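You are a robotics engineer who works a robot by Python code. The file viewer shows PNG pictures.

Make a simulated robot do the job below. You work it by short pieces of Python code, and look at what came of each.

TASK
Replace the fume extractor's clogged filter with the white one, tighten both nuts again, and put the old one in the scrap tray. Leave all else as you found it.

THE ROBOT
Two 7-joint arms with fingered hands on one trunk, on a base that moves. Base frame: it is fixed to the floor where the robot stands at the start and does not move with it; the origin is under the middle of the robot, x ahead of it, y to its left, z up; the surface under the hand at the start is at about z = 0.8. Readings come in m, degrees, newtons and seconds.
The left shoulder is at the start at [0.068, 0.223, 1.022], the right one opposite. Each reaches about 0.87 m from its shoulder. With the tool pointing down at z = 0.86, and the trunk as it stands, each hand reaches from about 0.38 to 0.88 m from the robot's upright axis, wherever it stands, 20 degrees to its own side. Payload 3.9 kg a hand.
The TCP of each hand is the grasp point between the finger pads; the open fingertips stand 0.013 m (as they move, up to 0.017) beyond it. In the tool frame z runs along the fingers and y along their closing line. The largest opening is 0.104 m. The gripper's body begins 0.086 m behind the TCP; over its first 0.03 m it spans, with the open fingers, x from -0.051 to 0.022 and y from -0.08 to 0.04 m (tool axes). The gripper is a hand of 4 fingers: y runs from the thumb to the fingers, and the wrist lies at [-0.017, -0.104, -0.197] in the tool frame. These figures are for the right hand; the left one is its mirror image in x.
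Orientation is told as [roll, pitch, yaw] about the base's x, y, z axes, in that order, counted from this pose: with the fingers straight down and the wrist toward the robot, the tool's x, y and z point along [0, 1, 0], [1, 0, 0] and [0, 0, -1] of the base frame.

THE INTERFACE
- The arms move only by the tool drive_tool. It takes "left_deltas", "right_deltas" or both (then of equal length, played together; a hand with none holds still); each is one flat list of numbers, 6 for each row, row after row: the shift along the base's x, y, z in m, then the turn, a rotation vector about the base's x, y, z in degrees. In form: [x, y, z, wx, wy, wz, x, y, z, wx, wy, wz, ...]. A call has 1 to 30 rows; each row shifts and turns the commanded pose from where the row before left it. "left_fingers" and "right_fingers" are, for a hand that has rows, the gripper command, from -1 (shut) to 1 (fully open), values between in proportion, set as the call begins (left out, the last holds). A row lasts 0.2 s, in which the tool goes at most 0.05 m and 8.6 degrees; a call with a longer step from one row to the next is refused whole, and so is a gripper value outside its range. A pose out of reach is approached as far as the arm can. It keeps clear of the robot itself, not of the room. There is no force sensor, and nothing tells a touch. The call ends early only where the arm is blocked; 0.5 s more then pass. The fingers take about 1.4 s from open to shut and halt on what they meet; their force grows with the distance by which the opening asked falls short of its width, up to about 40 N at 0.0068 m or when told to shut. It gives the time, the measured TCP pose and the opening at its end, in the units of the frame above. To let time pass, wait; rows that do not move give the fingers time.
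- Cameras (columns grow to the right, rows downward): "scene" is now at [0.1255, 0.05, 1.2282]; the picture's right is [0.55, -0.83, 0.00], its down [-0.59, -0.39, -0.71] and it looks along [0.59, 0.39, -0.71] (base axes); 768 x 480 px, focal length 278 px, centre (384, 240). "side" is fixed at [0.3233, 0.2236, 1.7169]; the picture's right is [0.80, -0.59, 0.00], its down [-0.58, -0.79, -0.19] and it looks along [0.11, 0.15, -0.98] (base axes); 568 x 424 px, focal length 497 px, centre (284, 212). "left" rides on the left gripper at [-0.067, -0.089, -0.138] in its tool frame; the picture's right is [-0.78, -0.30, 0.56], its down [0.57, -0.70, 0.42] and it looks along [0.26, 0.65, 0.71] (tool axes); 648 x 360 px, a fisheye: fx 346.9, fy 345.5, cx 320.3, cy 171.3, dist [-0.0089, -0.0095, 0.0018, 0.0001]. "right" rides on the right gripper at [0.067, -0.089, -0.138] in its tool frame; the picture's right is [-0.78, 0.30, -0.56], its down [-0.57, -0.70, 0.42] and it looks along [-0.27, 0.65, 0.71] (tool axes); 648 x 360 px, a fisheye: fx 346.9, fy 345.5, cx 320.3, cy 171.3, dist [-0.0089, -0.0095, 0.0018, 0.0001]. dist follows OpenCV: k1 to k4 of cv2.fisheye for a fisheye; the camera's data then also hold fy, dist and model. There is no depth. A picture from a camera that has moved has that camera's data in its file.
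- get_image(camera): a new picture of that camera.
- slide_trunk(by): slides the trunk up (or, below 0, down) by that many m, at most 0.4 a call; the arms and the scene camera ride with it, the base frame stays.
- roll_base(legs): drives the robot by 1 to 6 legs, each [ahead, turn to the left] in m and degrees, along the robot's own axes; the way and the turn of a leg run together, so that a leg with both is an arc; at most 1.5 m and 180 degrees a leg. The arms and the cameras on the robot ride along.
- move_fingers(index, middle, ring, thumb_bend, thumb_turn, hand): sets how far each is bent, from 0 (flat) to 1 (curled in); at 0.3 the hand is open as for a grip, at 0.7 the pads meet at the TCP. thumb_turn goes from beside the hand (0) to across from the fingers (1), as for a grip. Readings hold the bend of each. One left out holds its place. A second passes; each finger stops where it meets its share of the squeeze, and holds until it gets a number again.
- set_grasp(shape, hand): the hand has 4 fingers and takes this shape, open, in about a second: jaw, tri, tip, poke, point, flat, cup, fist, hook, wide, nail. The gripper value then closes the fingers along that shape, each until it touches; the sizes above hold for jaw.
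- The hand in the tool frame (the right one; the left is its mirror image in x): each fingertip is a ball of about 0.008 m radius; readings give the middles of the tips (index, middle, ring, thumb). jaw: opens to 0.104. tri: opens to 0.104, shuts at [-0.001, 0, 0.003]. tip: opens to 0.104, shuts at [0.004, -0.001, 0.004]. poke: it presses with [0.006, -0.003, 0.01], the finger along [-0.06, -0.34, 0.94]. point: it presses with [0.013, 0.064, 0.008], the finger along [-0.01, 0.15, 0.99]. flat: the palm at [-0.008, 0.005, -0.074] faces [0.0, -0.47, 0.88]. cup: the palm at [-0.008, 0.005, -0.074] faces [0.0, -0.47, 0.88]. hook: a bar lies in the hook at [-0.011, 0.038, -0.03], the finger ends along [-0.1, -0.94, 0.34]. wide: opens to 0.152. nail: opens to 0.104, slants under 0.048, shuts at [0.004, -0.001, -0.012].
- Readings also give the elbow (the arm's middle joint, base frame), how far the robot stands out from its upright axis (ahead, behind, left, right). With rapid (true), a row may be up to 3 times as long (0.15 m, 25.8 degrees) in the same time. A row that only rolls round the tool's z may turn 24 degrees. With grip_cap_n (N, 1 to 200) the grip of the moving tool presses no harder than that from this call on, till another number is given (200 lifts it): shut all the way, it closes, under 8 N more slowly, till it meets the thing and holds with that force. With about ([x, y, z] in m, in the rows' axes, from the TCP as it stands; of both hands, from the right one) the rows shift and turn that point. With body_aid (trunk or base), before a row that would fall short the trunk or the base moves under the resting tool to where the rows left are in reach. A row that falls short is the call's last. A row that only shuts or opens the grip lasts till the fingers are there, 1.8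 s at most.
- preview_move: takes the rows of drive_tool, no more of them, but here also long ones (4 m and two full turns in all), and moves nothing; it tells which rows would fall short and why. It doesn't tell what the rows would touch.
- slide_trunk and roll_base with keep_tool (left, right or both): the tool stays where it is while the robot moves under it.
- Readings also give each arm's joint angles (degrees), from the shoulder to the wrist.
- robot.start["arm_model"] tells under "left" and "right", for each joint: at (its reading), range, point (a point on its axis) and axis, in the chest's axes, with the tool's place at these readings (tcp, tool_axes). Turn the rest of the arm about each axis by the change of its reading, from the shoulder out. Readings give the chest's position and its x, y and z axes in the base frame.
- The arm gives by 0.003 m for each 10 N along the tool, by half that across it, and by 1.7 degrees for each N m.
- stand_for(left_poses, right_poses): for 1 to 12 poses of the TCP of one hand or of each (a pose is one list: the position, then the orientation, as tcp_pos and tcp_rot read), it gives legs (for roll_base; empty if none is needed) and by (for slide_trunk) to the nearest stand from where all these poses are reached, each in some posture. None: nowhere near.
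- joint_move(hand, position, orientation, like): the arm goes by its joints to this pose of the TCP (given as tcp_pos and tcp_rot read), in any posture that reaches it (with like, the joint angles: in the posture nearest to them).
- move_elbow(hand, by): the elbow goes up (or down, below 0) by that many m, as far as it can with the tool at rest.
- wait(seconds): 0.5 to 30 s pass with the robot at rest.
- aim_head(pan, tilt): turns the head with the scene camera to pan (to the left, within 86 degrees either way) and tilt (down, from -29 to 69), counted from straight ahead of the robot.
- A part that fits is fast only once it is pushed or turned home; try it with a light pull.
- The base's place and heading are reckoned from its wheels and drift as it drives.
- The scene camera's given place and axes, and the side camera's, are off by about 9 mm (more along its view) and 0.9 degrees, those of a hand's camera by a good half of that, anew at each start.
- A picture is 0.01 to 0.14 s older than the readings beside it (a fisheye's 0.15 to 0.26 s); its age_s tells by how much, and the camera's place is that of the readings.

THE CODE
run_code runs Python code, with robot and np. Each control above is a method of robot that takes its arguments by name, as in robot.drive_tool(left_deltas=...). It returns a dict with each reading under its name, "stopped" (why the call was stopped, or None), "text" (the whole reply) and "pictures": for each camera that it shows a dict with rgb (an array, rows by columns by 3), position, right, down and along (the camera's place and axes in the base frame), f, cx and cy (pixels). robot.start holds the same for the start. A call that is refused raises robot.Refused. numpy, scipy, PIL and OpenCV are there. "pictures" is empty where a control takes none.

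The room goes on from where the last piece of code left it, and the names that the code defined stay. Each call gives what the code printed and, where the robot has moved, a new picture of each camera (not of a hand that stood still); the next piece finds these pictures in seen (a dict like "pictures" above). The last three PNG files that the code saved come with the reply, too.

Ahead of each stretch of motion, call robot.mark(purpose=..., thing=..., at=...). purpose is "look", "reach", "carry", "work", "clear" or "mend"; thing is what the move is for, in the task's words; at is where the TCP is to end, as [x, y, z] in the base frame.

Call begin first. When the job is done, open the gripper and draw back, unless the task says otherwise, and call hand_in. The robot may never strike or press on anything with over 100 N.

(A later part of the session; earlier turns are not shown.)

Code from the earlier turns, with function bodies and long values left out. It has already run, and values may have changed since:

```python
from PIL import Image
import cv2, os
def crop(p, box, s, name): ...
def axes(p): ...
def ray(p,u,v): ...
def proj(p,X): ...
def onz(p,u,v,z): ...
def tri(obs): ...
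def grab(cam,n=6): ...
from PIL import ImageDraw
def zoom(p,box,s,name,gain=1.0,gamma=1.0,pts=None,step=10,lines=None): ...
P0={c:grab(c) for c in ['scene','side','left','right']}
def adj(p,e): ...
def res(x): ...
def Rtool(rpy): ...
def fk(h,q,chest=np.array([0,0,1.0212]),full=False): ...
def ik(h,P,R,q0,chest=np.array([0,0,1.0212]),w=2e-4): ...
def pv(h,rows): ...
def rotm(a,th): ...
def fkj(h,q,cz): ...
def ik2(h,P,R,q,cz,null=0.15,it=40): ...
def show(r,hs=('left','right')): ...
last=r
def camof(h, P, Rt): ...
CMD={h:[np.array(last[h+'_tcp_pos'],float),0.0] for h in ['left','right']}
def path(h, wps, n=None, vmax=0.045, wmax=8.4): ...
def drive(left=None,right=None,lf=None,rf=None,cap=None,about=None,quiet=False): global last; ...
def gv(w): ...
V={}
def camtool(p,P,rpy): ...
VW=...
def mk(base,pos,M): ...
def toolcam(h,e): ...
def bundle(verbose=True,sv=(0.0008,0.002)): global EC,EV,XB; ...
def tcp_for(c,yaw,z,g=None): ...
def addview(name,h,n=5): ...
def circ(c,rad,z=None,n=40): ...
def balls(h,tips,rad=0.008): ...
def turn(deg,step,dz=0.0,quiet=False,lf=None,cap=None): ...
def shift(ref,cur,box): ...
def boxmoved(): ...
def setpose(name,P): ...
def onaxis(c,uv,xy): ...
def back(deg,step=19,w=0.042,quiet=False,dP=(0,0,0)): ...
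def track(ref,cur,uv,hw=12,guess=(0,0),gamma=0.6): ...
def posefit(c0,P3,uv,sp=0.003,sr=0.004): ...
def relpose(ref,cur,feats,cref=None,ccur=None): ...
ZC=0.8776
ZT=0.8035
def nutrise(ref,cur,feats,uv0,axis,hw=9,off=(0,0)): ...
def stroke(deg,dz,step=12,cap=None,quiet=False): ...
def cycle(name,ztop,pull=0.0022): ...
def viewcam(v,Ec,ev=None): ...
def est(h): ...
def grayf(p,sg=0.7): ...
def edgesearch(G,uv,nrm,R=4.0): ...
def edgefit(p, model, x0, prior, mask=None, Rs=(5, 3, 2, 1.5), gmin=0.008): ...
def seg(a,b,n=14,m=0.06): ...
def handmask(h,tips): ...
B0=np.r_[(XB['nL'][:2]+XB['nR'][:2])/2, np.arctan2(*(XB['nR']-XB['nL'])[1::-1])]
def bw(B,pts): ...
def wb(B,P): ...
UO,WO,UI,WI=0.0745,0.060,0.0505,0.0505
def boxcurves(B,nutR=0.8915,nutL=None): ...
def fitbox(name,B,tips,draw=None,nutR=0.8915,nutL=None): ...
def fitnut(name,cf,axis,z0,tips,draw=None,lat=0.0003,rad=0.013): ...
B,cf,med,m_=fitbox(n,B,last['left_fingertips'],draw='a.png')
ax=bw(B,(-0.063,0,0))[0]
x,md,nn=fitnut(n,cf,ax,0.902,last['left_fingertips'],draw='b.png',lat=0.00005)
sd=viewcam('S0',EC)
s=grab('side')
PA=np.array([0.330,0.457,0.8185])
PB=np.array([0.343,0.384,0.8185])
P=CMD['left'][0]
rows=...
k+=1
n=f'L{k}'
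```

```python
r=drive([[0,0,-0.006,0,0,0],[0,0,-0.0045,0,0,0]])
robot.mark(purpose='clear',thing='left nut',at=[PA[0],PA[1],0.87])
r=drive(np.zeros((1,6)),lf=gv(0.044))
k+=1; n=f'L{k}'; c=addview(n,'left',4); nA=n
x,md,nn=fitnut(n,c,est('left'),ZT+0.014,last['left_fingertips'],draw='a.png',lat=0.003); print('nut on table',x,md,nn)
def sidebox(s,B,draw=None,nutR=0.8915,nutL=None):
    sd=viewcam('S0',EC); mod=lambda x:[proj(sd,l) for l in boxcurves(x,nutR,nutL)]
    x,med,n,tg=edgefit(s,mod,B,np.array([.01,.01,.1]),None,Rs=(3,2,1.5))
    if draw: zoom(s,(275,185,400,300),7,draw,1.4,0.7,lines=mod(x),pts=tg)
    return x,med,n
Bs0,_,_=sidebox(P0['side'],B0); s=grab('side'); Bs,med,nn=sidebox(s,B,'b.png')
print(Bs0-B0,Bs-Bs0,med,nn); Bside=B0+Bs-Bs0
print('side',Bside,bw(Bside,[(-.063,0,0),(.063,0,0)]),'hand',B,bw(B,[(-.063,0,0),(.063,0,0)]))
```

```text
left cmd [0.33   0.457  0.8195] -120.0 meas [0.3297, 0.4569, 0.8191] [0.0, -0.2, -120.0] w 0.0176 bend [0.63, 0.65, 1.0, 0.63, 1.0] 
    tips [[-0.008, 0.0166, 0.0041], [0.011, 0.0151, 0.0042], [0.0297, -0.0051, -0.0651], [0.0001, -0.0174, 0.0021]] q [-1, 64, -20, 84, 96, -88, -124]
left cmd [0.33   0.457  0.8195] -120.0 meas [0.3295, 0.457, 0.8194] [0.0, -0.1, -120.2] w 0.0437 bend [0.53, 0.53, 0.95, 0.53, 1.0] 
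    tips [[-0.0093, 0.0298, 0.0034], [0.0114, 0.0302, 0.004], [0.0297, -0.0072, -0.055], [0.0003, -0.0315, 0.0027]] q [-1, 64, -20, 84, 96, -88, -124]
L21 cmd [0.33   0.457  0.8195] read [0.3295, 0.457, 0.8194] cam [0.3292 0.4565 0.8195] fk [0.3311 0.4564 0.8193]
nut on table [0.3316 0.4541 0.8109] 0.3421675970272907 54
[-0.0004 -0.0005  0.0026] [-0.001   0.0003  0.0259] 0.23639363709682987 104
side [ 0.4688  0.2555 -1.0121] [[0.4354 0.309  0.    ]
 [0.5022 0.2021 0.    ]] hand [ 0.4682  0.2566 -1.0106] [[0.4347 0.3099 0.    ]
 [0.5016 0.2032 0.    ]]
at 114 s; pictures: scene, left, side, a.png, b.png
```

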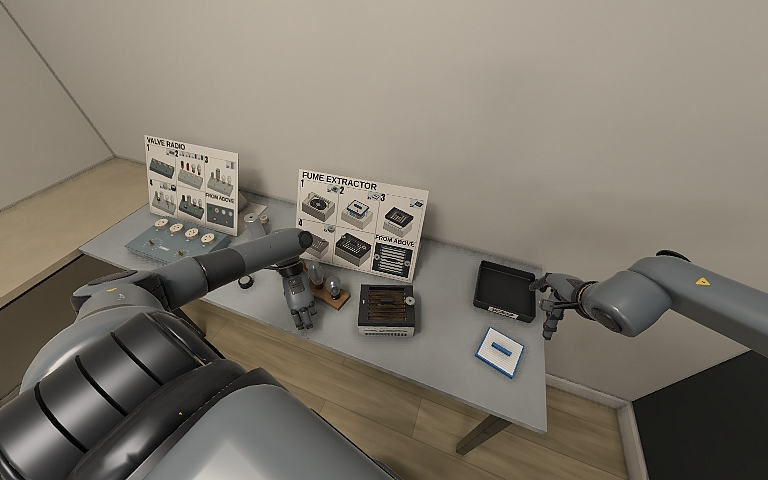

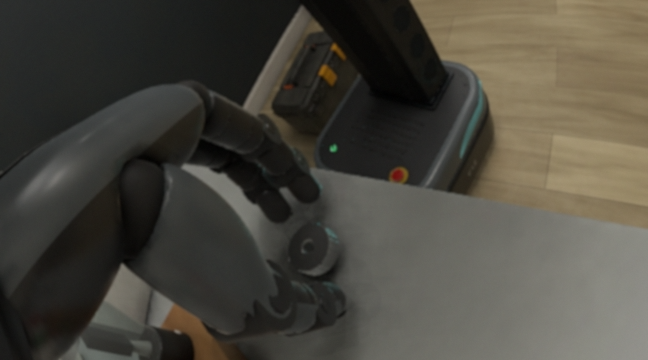

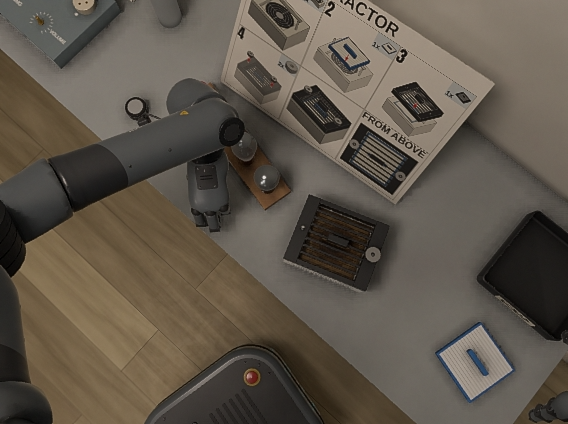

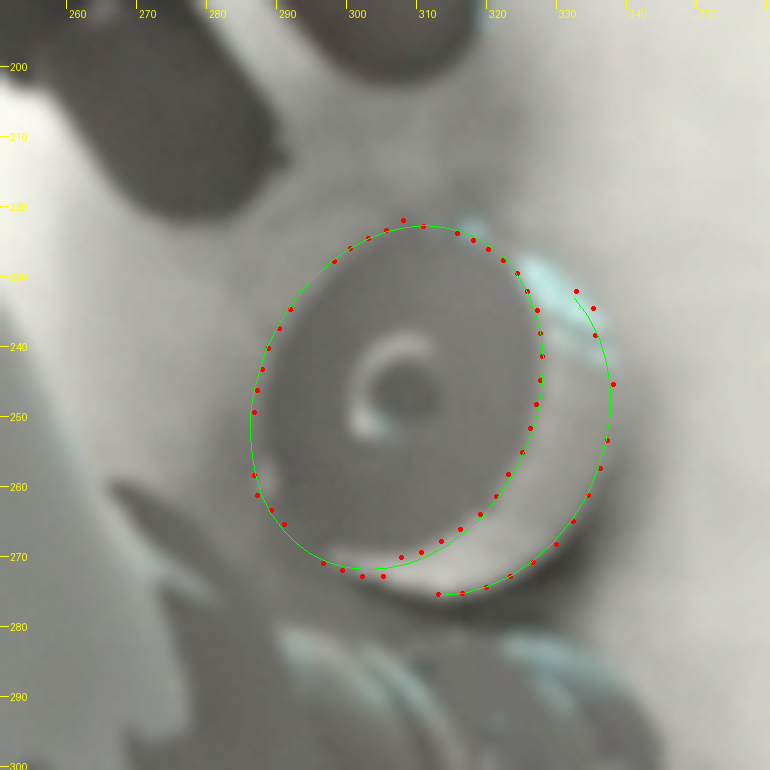

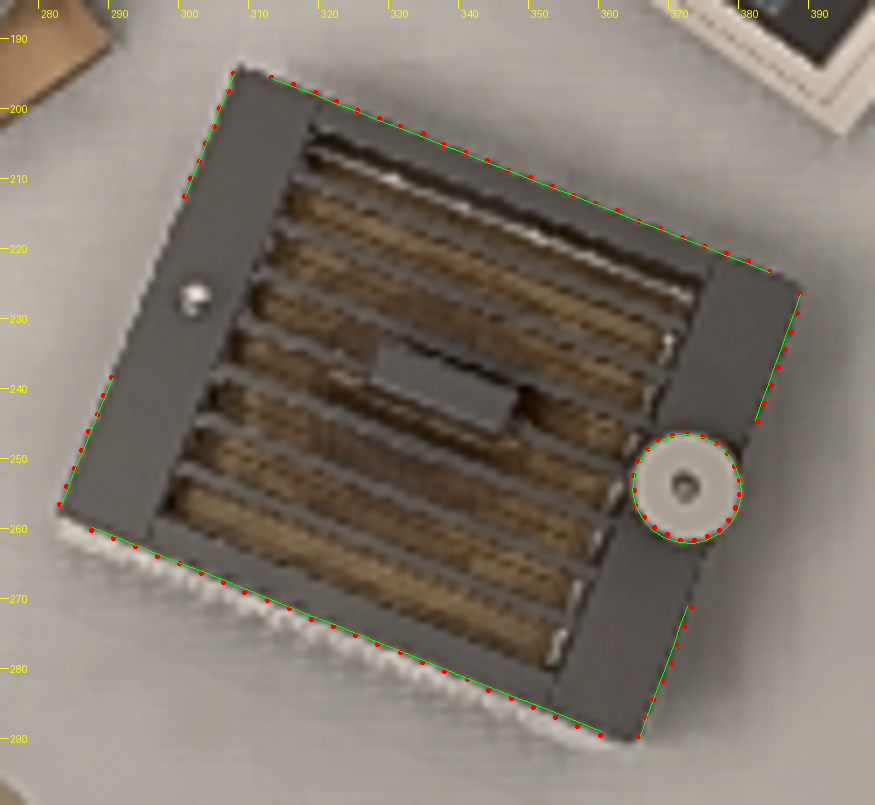

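```python
tc=toolcam('left',EC['left'])
for z in (0,0.0015,0.003): print(z,onz(tc,302.5,240,z))
B=(Bside+B)/2; NR=bw(B,(0.063,0,0.8915))[0]
Y0,Y1=-165,60
robot.mark(purpose='reach',thing='right nut',at=list(NR))
P=CMD['left'][0]; T=tcp_for(NR,Y0,0.905)
rows=path('left',[(P+[0,0,0.03],-120,0.015),((0.335,0.43,0.925),-128),((0.47,0.25,0.94),-158),(T+[0,0,0.02],Y0),(T,Y0,0.01)])
print(len(rows),pv('left',np.r_[rows,[[0,0,-0.012,0,0,0]],[[0,0,0,0,0,25]]*9])['text'].split('\n')[0])
r=drive(rows)
k+=1; n=f'L{k}'; c=addview(n,'left',4)
B2,cf,med,m_=fitbox(n,B,last['left_fingertips'],draw='a.png'); print(B2,B,med,m_,bw(B2,(0.063,0,0)),NR)
s=grab('side'); sd=viewcam('S0',EC); zoom(s,(180,170,260,250),8,'b.png',1.3,0.7,lines=[proj(sd,circ((0.330,0.455,0.8175),0.013))])
```

```text
0 [-0.0005  0.0006  0.    ]
0.0015 [0.0003 0.0016 0.0015]
0.003 [0.0011 0.0027 0.003 ]
14 every row is in reach
left cmd [0.5035 0.2039 0.905 ] -165.0 meas [0.5035, 0.2035, 0.9038] [-0.2, -0.1, -165.0] w 0.0441 bend [0.53, 0.53, 0.95, 0.53, 1.0] 
    tips [[-0.0093, 0.0298, 0.0034], [0.0114, 0.0302, 0.004], [0.0301, -0.0072, -0.054], [0.0003, -0.0315, 0.0027]] q [48, 41, -56, 76, 93, -104, -125]
L22 cmd [0.5035 0.2039 0.905 ] read [0.5035, 0.2035, 0.9038] cam [0.5036 0.2028 0.9032] fk [0.5035 0.203  0.9031]
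[ 0.469   0.2547 -1.0177] [ 0.4685  0.256  -1.0113] 0.38597084403112425 93 [[0.5021 0.2011 0.    ]] [0.5019 0.2027 0.8915]
at 117 s; pictures: scene, left, side, a.png, b.png
```

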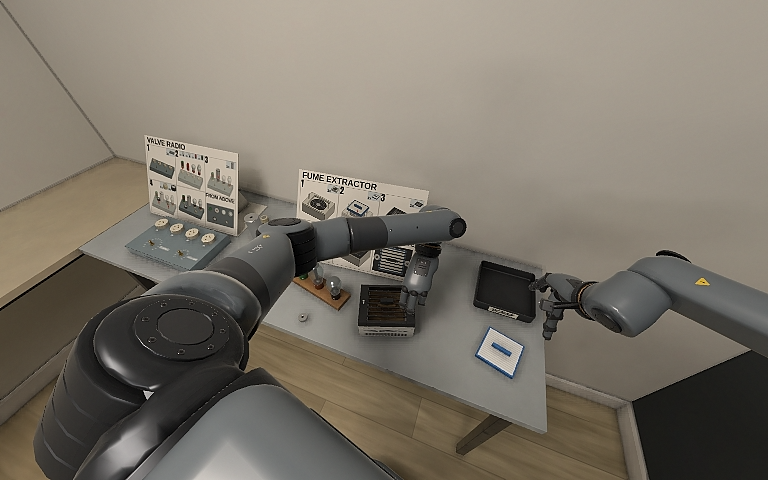

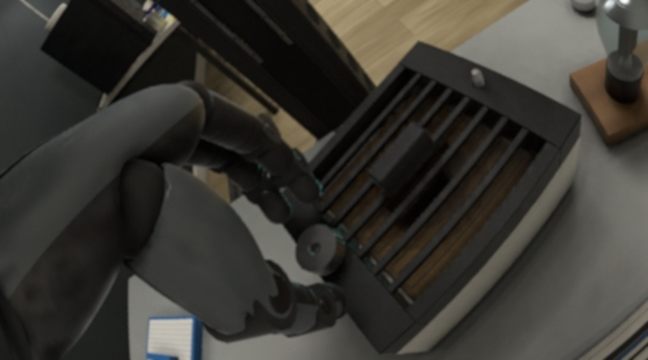

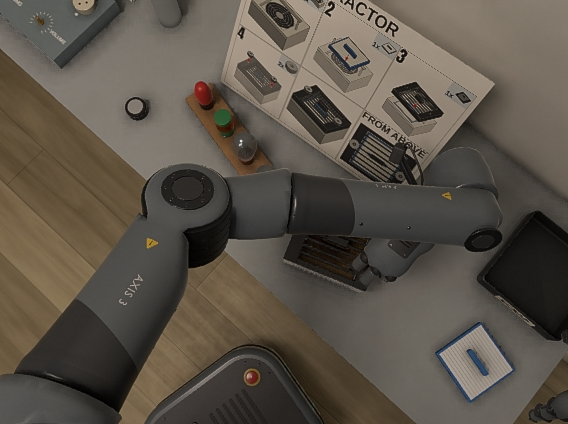

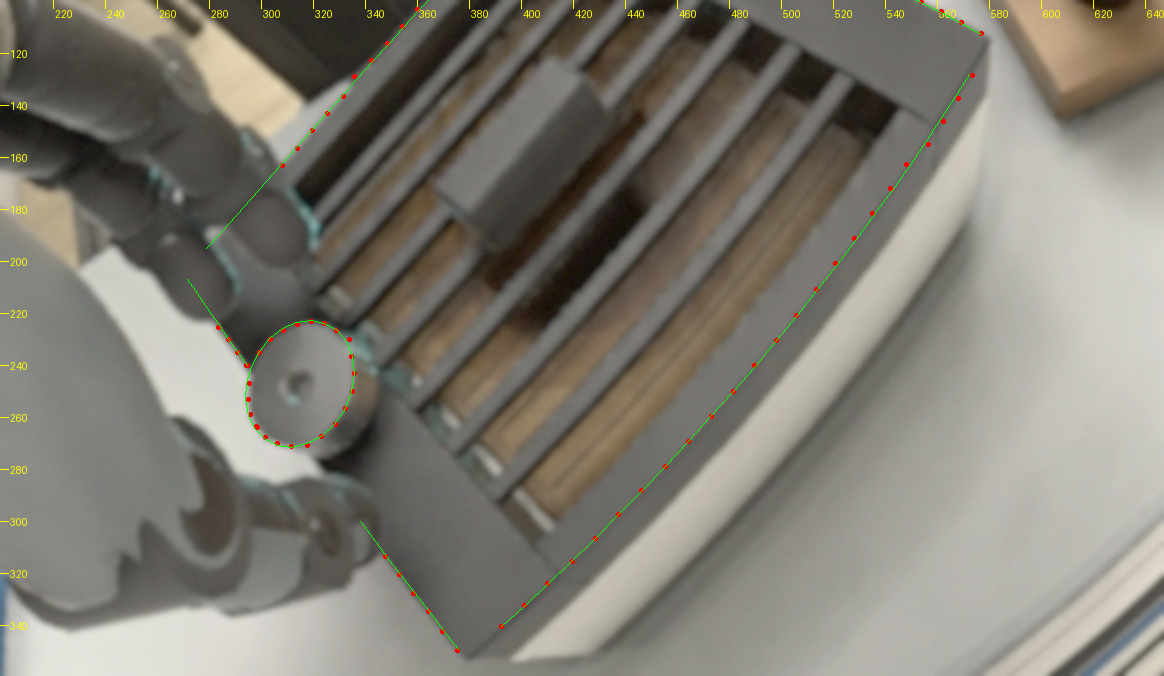

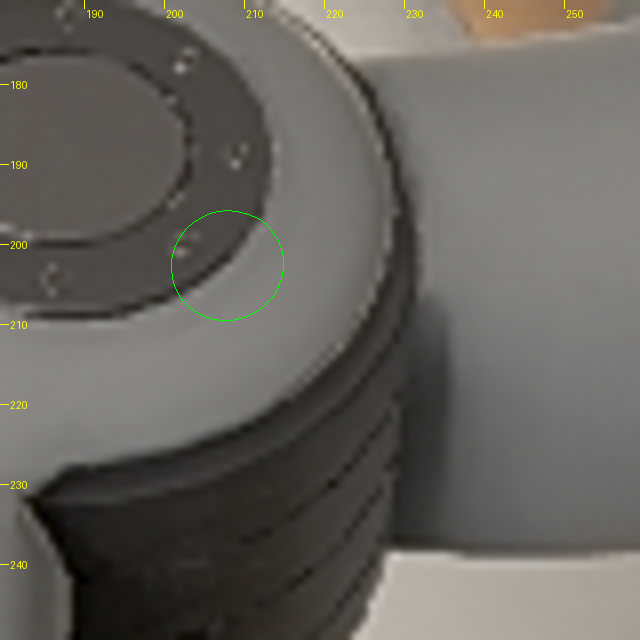

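```python
GC=np.array([0.0004,0.0016,0])
def arc(axis,y1,z1,step):
    P,y0=CMD['left']; n=int(np.ceil(abs(y1-y0)/step-1e-6)); a0=P+Rtool([0,0,y0])@GC; rows=[]; prev=P
    for i in range(1,n+1):
        f=i/n; y=y0+(y1-y0)*f; a=a0[:2]*(1-f)+np.array(axis[:2])*f
        Q=tcp_for(a,y,P[2]+(z1-P[2])*f); rows.append([*(Q-prev),0,0,(y1-y0)/n]); prev=Q
    return np.array(rows)
def curaxis(): return (CMD['left'][0]+Rtool([0,0,CMD['left'][1]])@GC)[:2]
def look(side,z0,draw=False,other=None):
    global k,B
    k+=1; n=f'L{k}'; p=grab('left',4); V[n]=p; Pe=est('left'); VW[n]=('left',p,(Pe,last['left_tcp_rot']))
    tips=last['left_fingertips']
    B,cf,med,m_=fitbox(n,B,tips,draw='a.png' if draw else None,nutR=other if side<0 else None,nutL=other if side>0 else None); ax=bw(B,(side*0.063,0,0))[0]
    x,md,nn=fitnut(n,cf,ax,z0,tips,draw='b.png' if draw else None,lat=0.00003)
    print(n,'yaw',CMD['left'][1],'hand-cmd',(1000*(Pe-CMD['left'][0])).round(1),'axis',ax[:2],'ang %.1f'%np.degrees(B[2]),'fit %.2f/%d'%(med,m_),'nut z %.4f (%.2f/%d)'%(x[2],md,nn),'px',proj(cf,x).round(1),'w',last['left_gripper_width'])
    return ax,x[2]
B=B2; ax=np.array([0.5021,0.2016])
r=drive(path('left',[(tcp_for(ax,Y0,0.8937),Y0,0.006)]),lf=gv(0.040),quiet=True)
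robot.mark(purpose='work',thing='right nut',at=[ax[0],ax[1],0.897])
r=drive(np.zeros((1,6)),lf=-1,cap=15)
ax1,z=look(1,0.8915)
assert r['left_gripper_width']<0.023
r=drive(arc(curaxis(),Y1,0.8950,11.3))
ax1,z=look(1,0.8922,draw=True)
```

```text
left cmd [0.5035 0.2024 0.8937] -165.0 meas [0.5039, 0.202, 0.8933] [-0.2, -0.1, -165.0] w 0.0177 bend [0.62, 0.65, 0.99, 0.63, 1.0] 
    tips [[-0.0082, 0.0182, 0.0037], [0.0107, 0.0135, 0.0037], [0.0306, -0.0073, -0.0608], [0.0004, -0.0166, 0.0025]] q [48, 39, -56, 74, 92, -103, -126]
L23 yaw -165.0 hand-cmd [ 0.1 -1.  -0.4] axis [0.5012 0.2022] ang -58.3 fit 0.27/65 nut z 0.8909 (0.25/18) px [305.8 238.6] w 0.0177
left cmd [0.5016 0.2    0.895 ] 60.0 meas [0.4992, 0.2023, 0.8956] [0.1, -0.1, 59.9] w 0.0167 bend [0.63, 0.66, 1.0, 0.63, 1.0] 
    tips [[-0.0072, 0.0172, 0.0041], [0.0115, 0.0132, 0.0044], [0.0297, -0.0052, -0.0637], [0.0003, -0.0167, 0.0018]] q [5, 12, -32, 99, -25, -99, 89]
L24 yaw 60.0 hand-cmd [-2.6  1.9  0.1] axis [0.5008 0.2017] ang -57.9 fit 0.13/25 nut z 0.8932 (0.51/18) px [306.3 239.7] w 0.0167
at 124 s; pictures: scene, left, side, a.png, b.png
```

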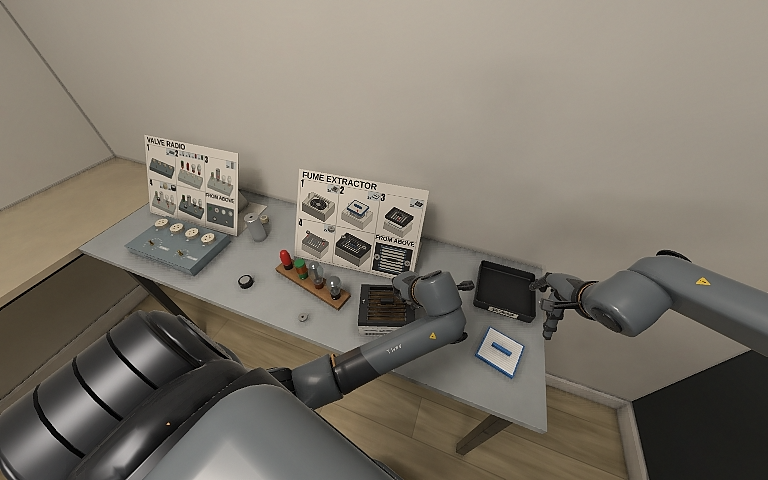

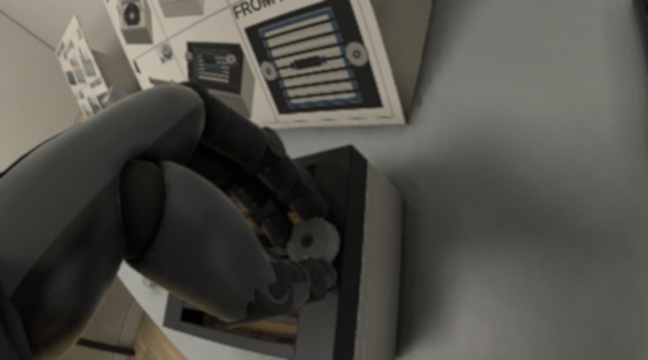

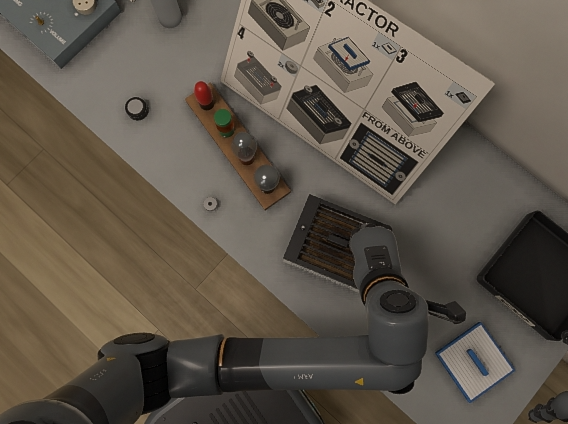

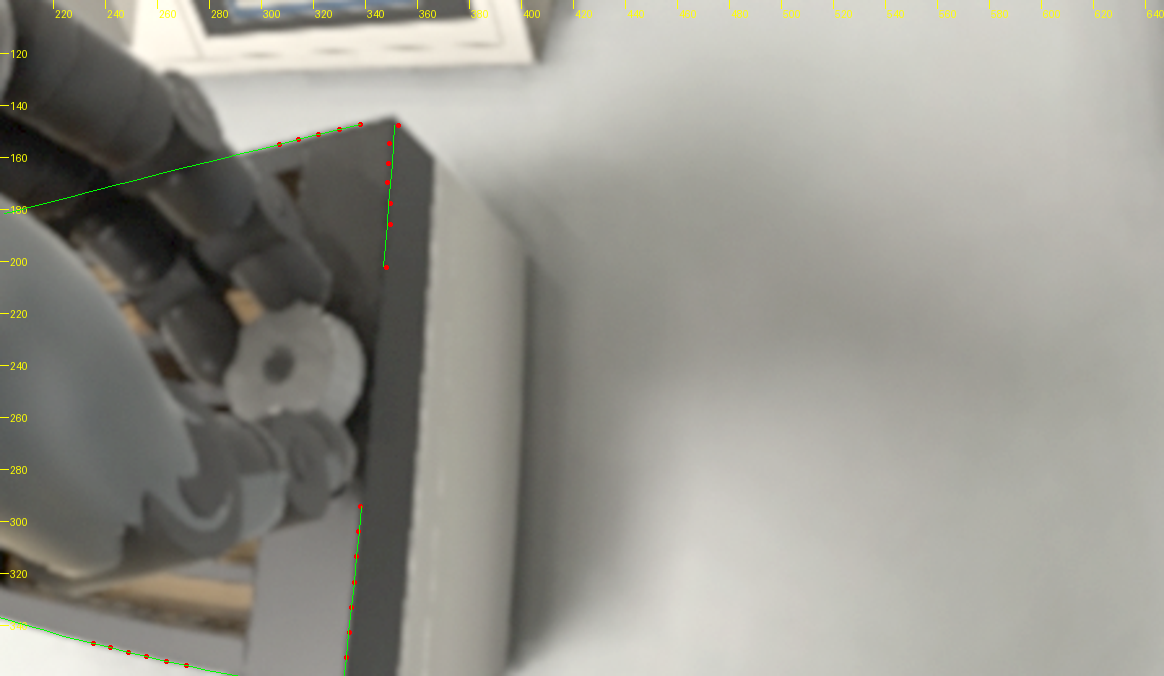

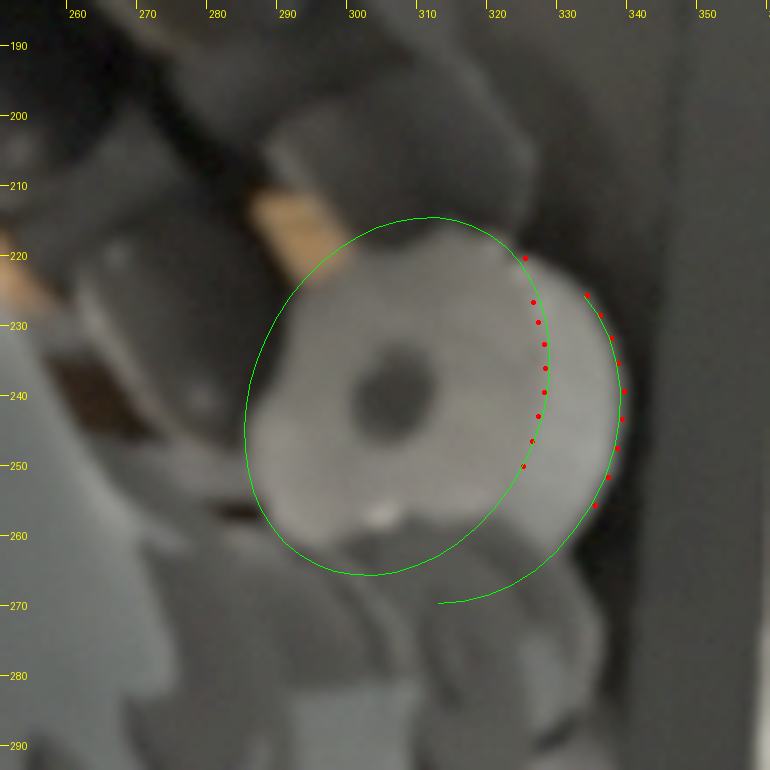

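```python
GC=np.array([0.0,0.0013,0])
def cyc(axis,ya,yb,za,zb,pull=0.0,cap=12,w=0.040):
    r=drive(np.r_[np.zeros((1,6)),arc(axis,ya,za,19)],lf=gv(w),quiet=True)
    if r['stopped']: return r
    rows=arc(axis,yb,zb,11.3)
    if pull: rows[-4:,2]+=pull/4
    return drive(np.r_[np.zeros((1,6)),rows],lf=-1,cap=cap,quiet=True)
zR=[z]; ax=np.array([0.5015,0.2019])
for i in range(1,5):
    z0=0.8937+0.00055*i
    r=cyc(ax,Y0,Y1,z0,z0+0.0004,pull=0.003 if i==4 else 0)
    if r['stopped']: break
    a_,z=look(1,zR[-1]+0.0005,draw=True); zR.append(z); ax=0.5*ax+0.5*(a_[:2]+[0.0006,0.0002])
print(np.array(zR))
```

```text
L25 yaw 60.0 hand-cmd [0.3 1.1 0.4] axis [0.5003 0.201 ] ang -58.9 fit 0.24/22 nut z 0.8941 (0.23/15) px [303.4 244.4] w 0.0163
L26 yaw 60.0 hand-cmd [-2.1  1.8 -0.3] axis [0.5006 0.2007] ang -54.9 fit 0.17/25 nut z 0.8951 (0.40/16) px [304.8 238.9] w 0.0185
L27 yaw 60.0 hand-cmd [-2.7  2.  -1.6] axis [0.5004 0.2023] ang -58.0 fit 0.09/25 nut z 0.8946 (0.38/17) px [304.5 237. ] w 0.0157
L28 yaw 60.0 hand-cmd [ 0.7 -0.1 -3.3] axis [0.5013 0.2029] ang -57.6 fit 0.15/25 nut z 0.8949 (0.35/15) px [301.3 240.3] w 0.0165
[0.8932 0.8941 0.8951 0.8946 0.8949]
at 163 s; pictures: scene, side, a.png, b.png
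```

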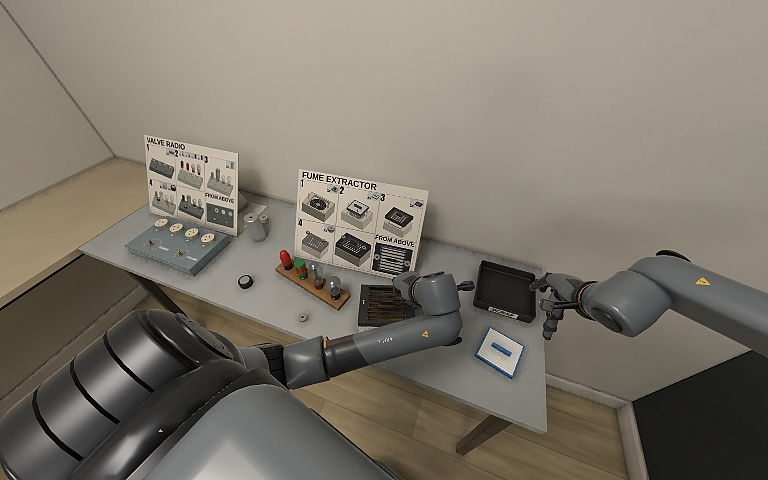

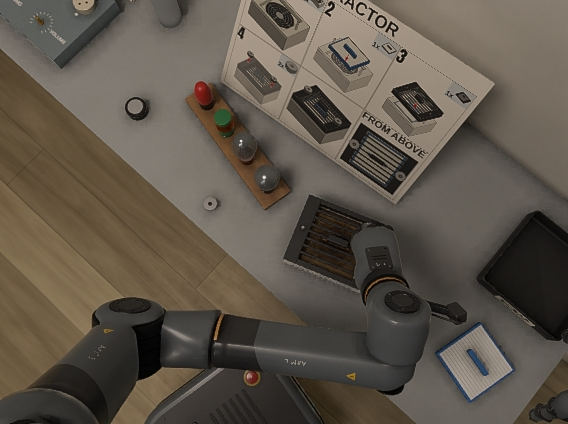

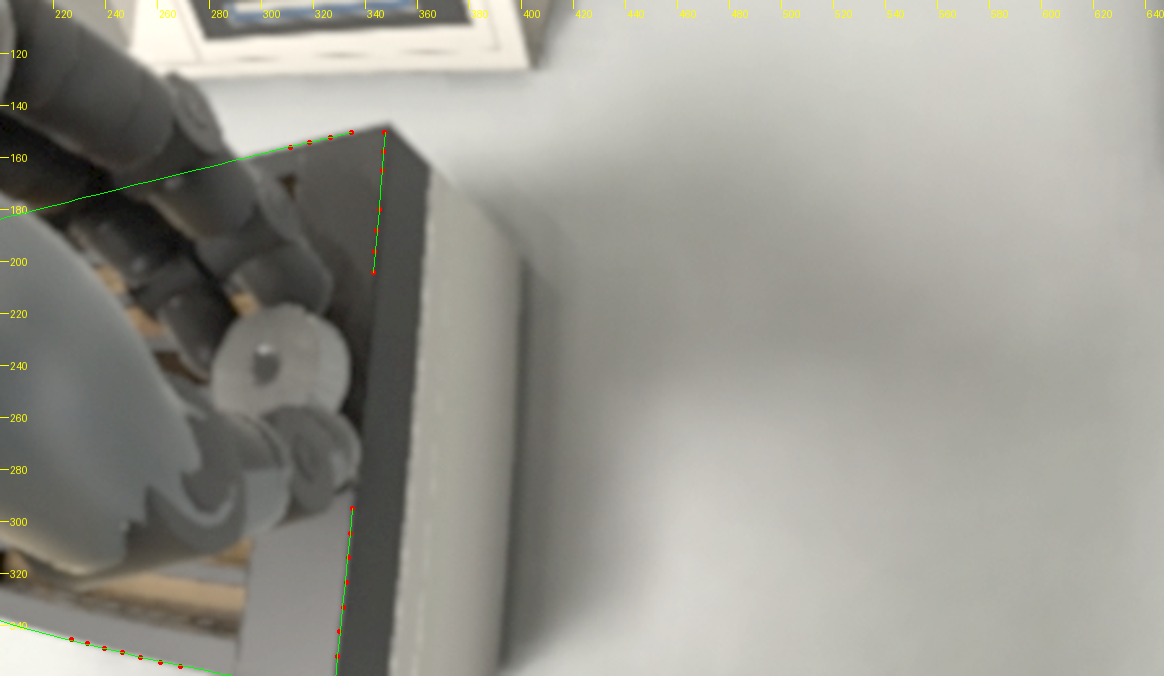

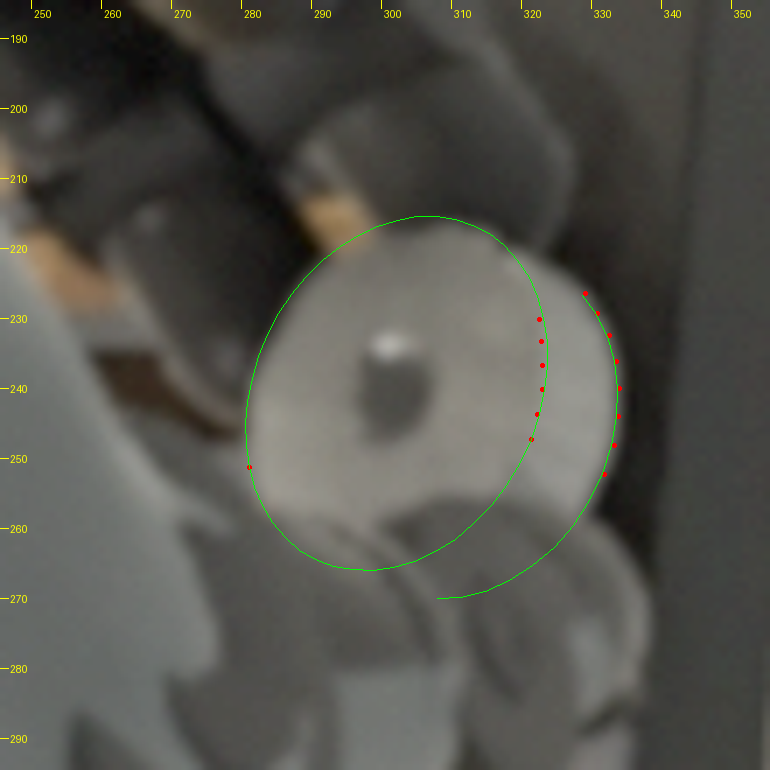

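```python
for i in range(5,8):
    z0=0.8937+0.00045*i
    r=cyc(ax,Y0,Y1,z0,z0+0.0004,pull=0.0035)
    if r['stopped']: break
    a_,z=look(1,zR[-1]+0.001,draw=True); zR.append(z); ax=0.5*ax+0.5*(a_[:2]+[0.0006,0.0002])
    if est('left')[2]-CMD['left'][0][2]>-0.0022 or z>0.8972: break
print(i+1,np.array(zR))
```

```text
L29 yaw 60.0 hand-cmd [-1.4  0.2 -4.3] axis [0.5007 0.2016] ang -58.2 fit 0.24/25 nut z 0.8962 (0.20/14) px [303.1 239.2] w 0.0164
L30 yaw 60.0 hand-cmd [ 0.8 -1.  -2.6] axis [0.5013 0.2015] ang -57.5 fit 0.05/21 nut z 0.8998 (0.11/12) px [297.6 239.5] w 0.0171
7 [0.8932 0.8941 0.8951 0.8946 0.8949 0.8962 0.8998]
at 183 s; pictures: scene, side, a.png, b.png
```

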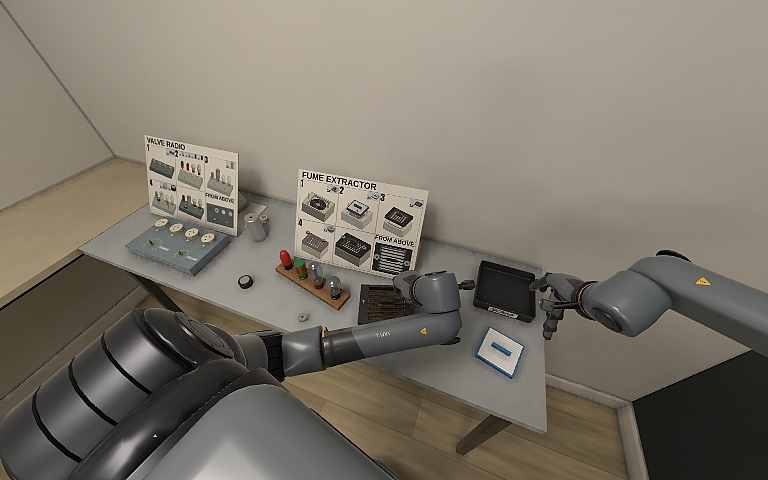

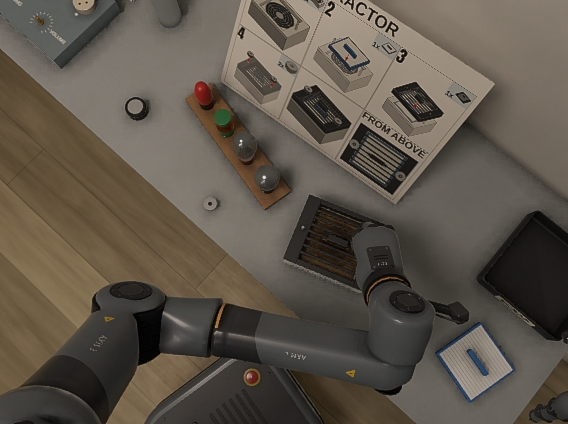

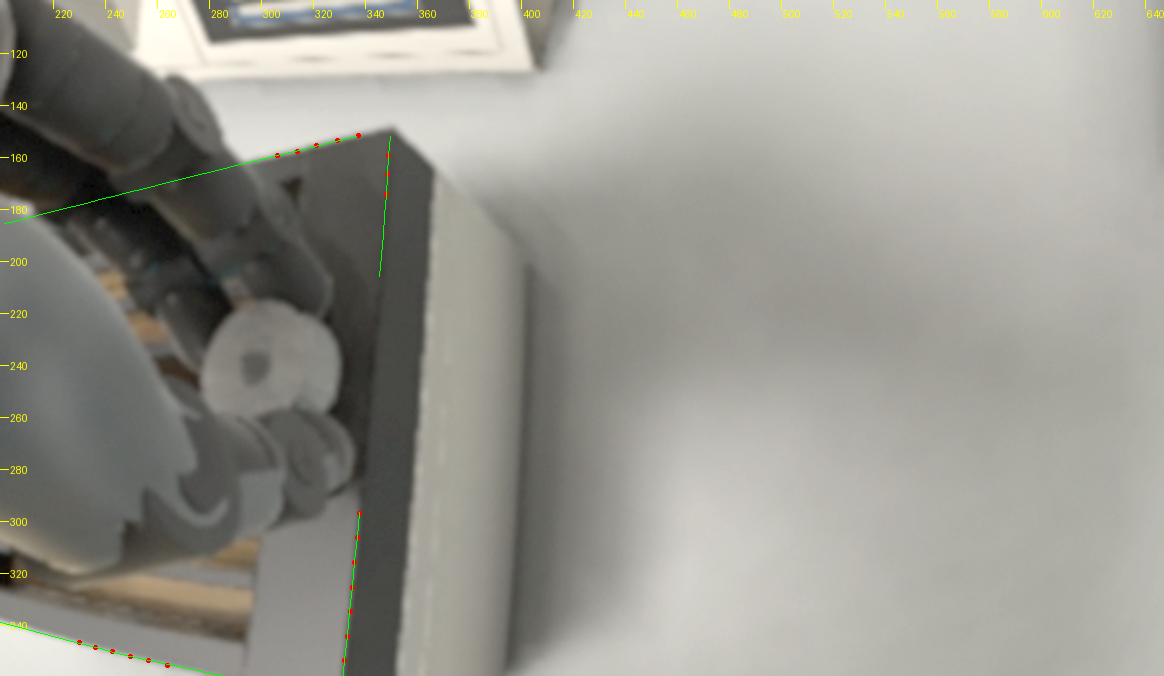

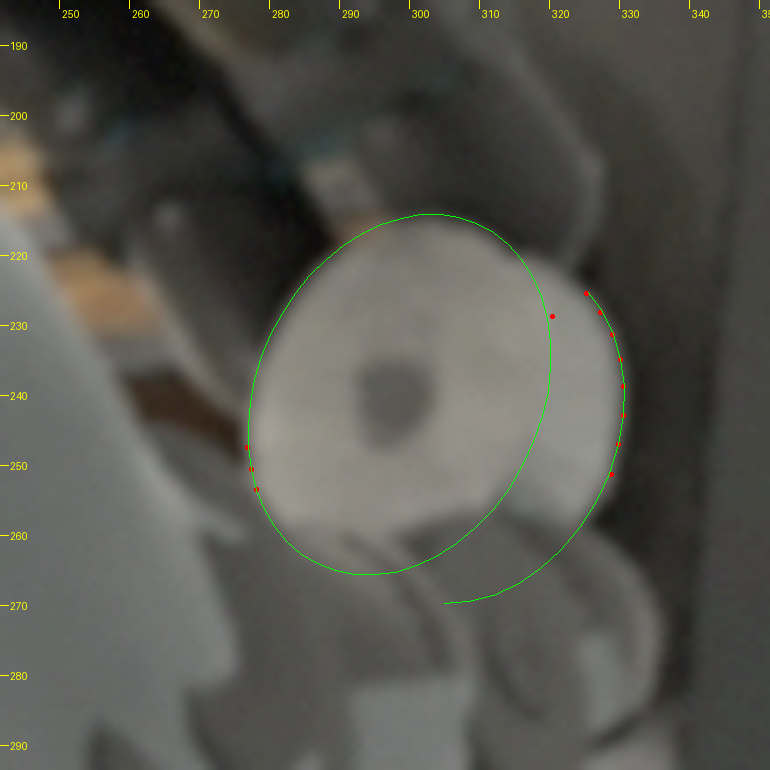

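```python
robot.mark(purpose='carry',thing='right nut',at=list(PB))
r=drive([[0,0,0.003,0,0,0]]*2,quiet=True)
a_,z=look(1,0.906,draw=True)
s=grab('side',6); sd=viewcam('S0',EC)
g=onz(sd,210.5,203.5,0.8165)
mod=lambda x:[proj(sd,circ((x[0],x[1],0.8165),0.013,n=30))]
xa,med,nn,tg=edgefit(s,mod,g[:2],np.array([.01,.01]),None,Rs=(2,1.5,1))
uvA=proj(sd,[*xa,0.8165]); print(xa,med,uvA)
zoom(s,(190,185,230,225),16,'c.png',1.3,0.7,lines=mod(xa),pts=tg)
setpose(nA,[0.3299,0.4566,0.8194])
print(tri([(sd,*uvA),(viewcam(nA,EC),307,247.2)]))
```

```text
L31 yaw 60.0 hand-cmd [ 0.8  0.1 -2.9] axis [0.501  0.2024] ang -57.9 fit 0.18/26 nut z 0.9057 (0.20/11) px [297.1 240. ] w 0.0171
[0.3322 0.4523] 0.5418435958202847 [209.7994 203.2607]
(array([0.3321, 0.4538, 0.8106]), [0.0002, 0.0002])
at 184 s; pictures: scene, left, side, a.png, b.png, c.png
```

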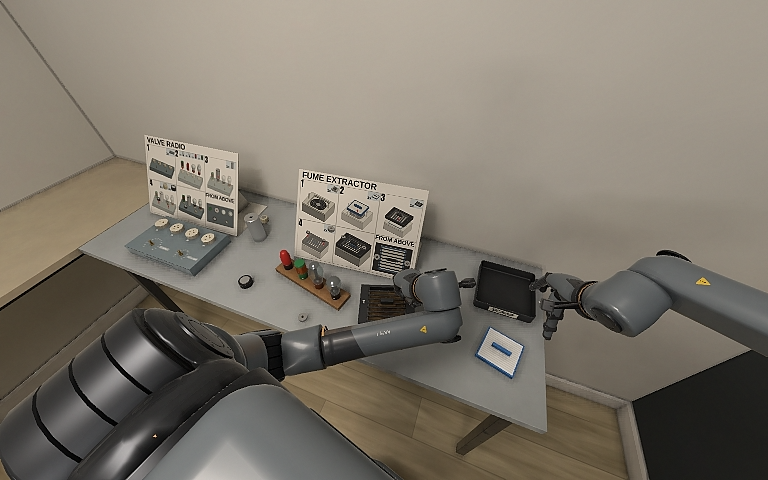

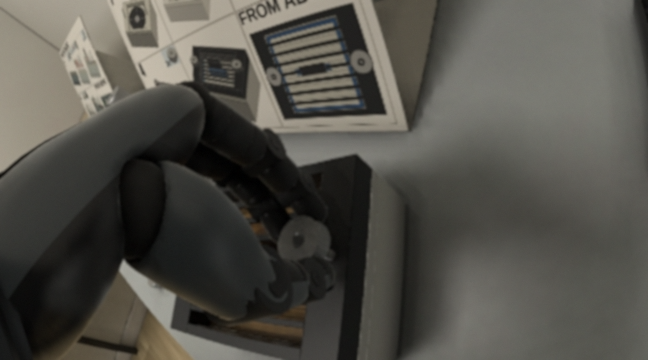

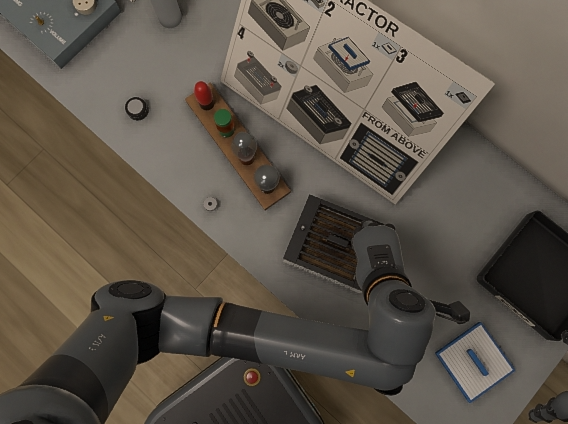

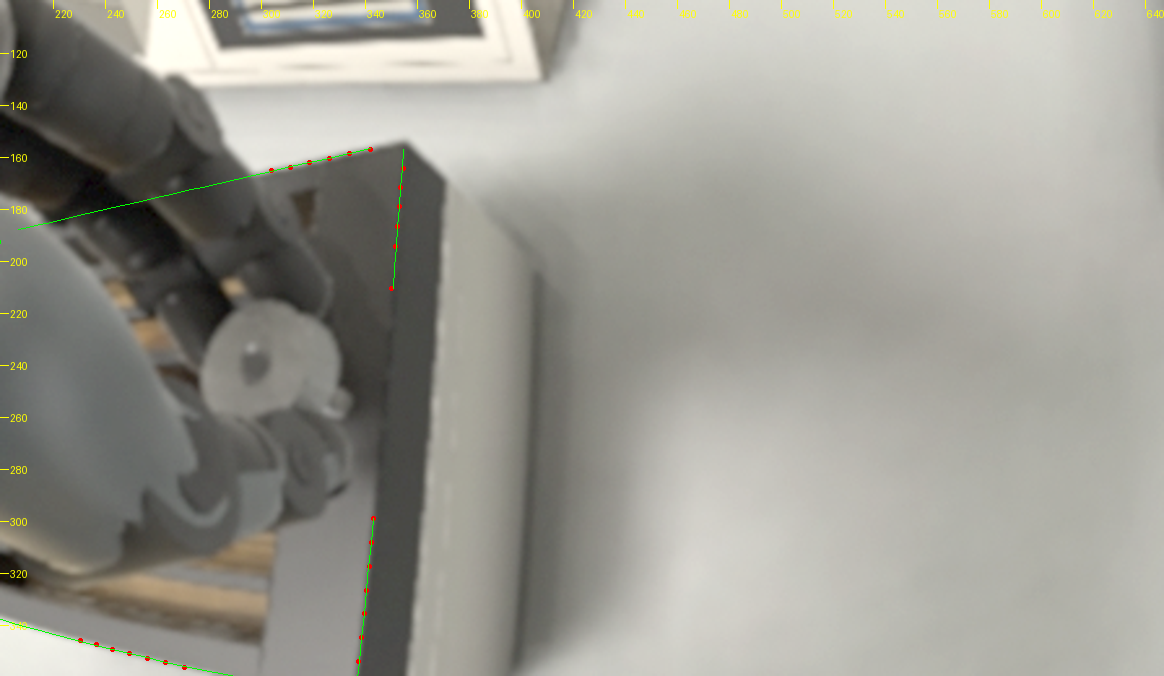

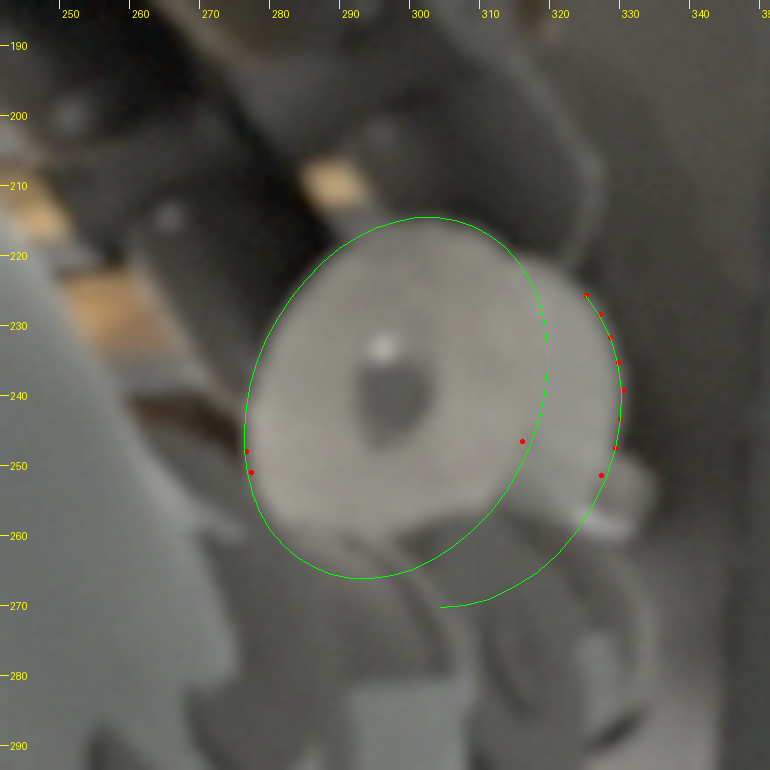

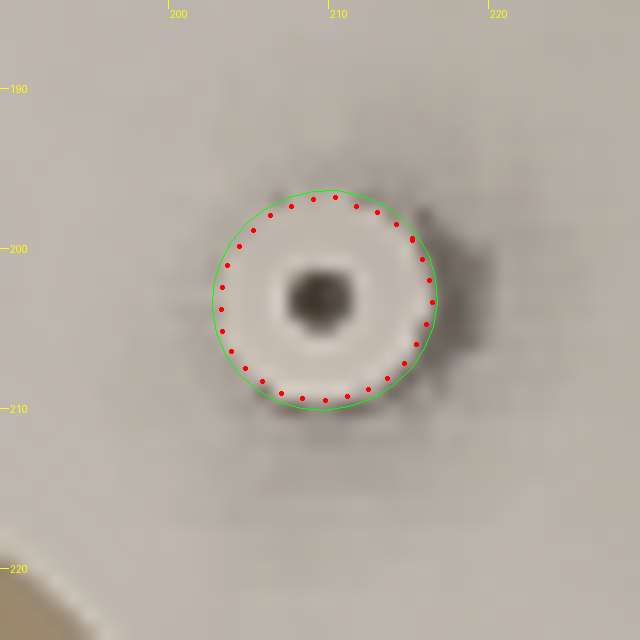

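```python
Bx,cf,med,m_=fitbox('L22',B2,[[-0.0093, 0.0298, 0.0034], [0.0114, 0.0302, 0.004], [0.0301, -0.0072, -0.054], [0.0003, -0.0315, 0.0027]])
sl=bw(Bx,(-0.063,0,0))[0]
zoom(V['L22'],(455,55,505,105),14,'a.png',2.0,0.7,lines=[proj(cf,circ((sl[0],sl[1],z),0.003)) for z in (ZC,ZC+0.012)],step=5)
zoom(V['L22'],(540,0,648,230),4.5,'b.png',1.5,0.7,lines=[proj(cf,circ((0.3321,0.4538,z),0.013)) for z in (0.8106,0.8016)]+[proj(cf,bw(Bx,seg((-UO,WO,z),(UO,WO,z),20,0))) for z in (0.8576,0.8035,0.800)])
zoom(V[nA],(150,310,240,360),8,'c.png',1.5,0.7)
```

```text
at 184 s; pictures: a.png, b.png, c.png
```

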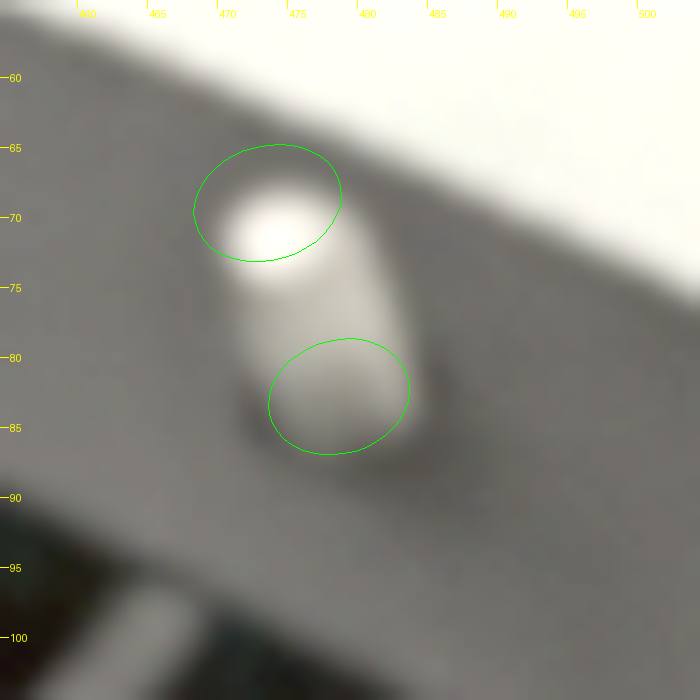

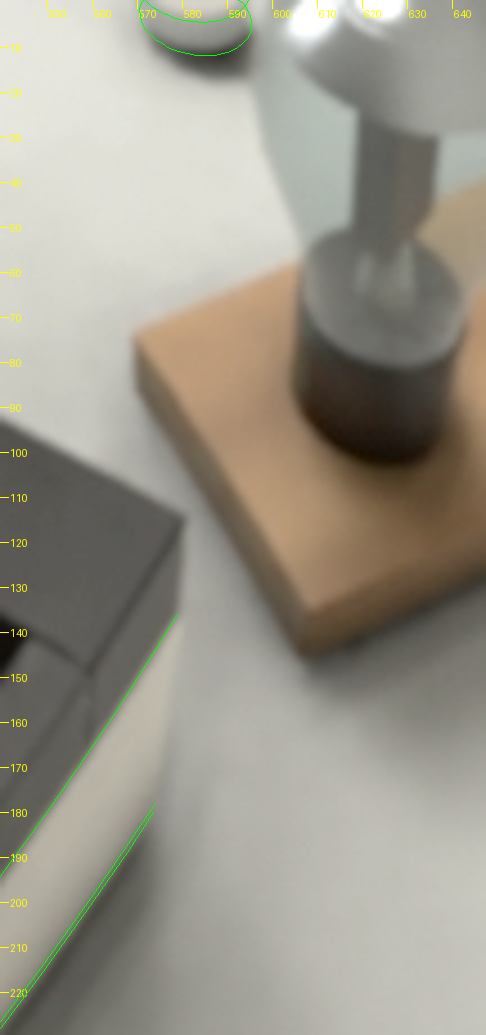

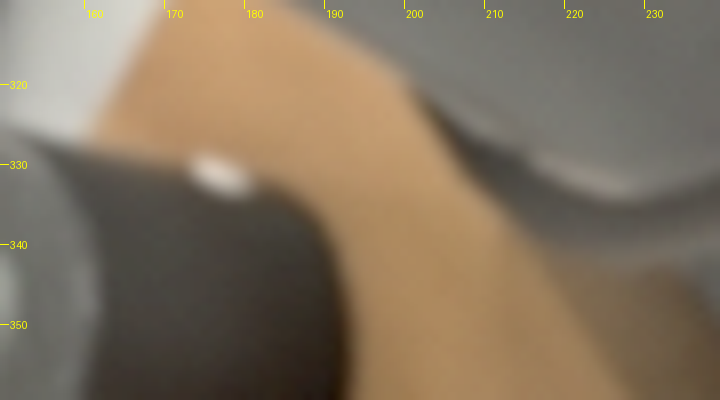

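```python
def tile(items,name,hw=14,s=11,cols=3):
    ims=[]
    for v,uv in items:
        p=VW[v][1]; u,w=int(round(uv[0])),int(round(uv[1])); zoom(p,(u-hw,w-hw,u+hw,w+hw),s,'_t.png',1.4,0.7,pts=[uv],step=5)
        im=Image.open('_t.png').copy(); ImageDraw.Draw(im).text((120,290),v,fill=(255,0,0)); ims.append(np.array(im))
    while len(ims)%cols: ims.append(np.zeros_like(ims[0]))
    Image.fromarray(np.vstack([np.hstack(ims[i:i+cols]) for i in range(0,len(ims),cols)])).save(name); os.remove('_t.png')
def vc(v): return viewcam(v,EC,EV.get(v))
Tc=tri([(vc('C0'),633,389),(vc('C1'),547.5,427),(vc('L5'),202,68)])[0]; print(Tc)
Rb=onz(vc('L22'),607,146,0.801); Rf=onz(vc('L22'),569.5,86,0.801); print(Rb,Rf)
tile([(v,proj(vc(v),Tc)) for v in ['C0','C1','L5']]+[(v,proj(vc(v),Rb)) for v in ['L22','L0','C0']]+[(v,proj(vc(v),Rf)) for v in ['L22','C0','L2']],'a.png')
```

```text
[ 0.4457 -0.2047  0.7907]
[0.4686 0.3872 0.801 ] [0.4094 0.3864 0.801 ]
at 184 s; pictures: a.png
```

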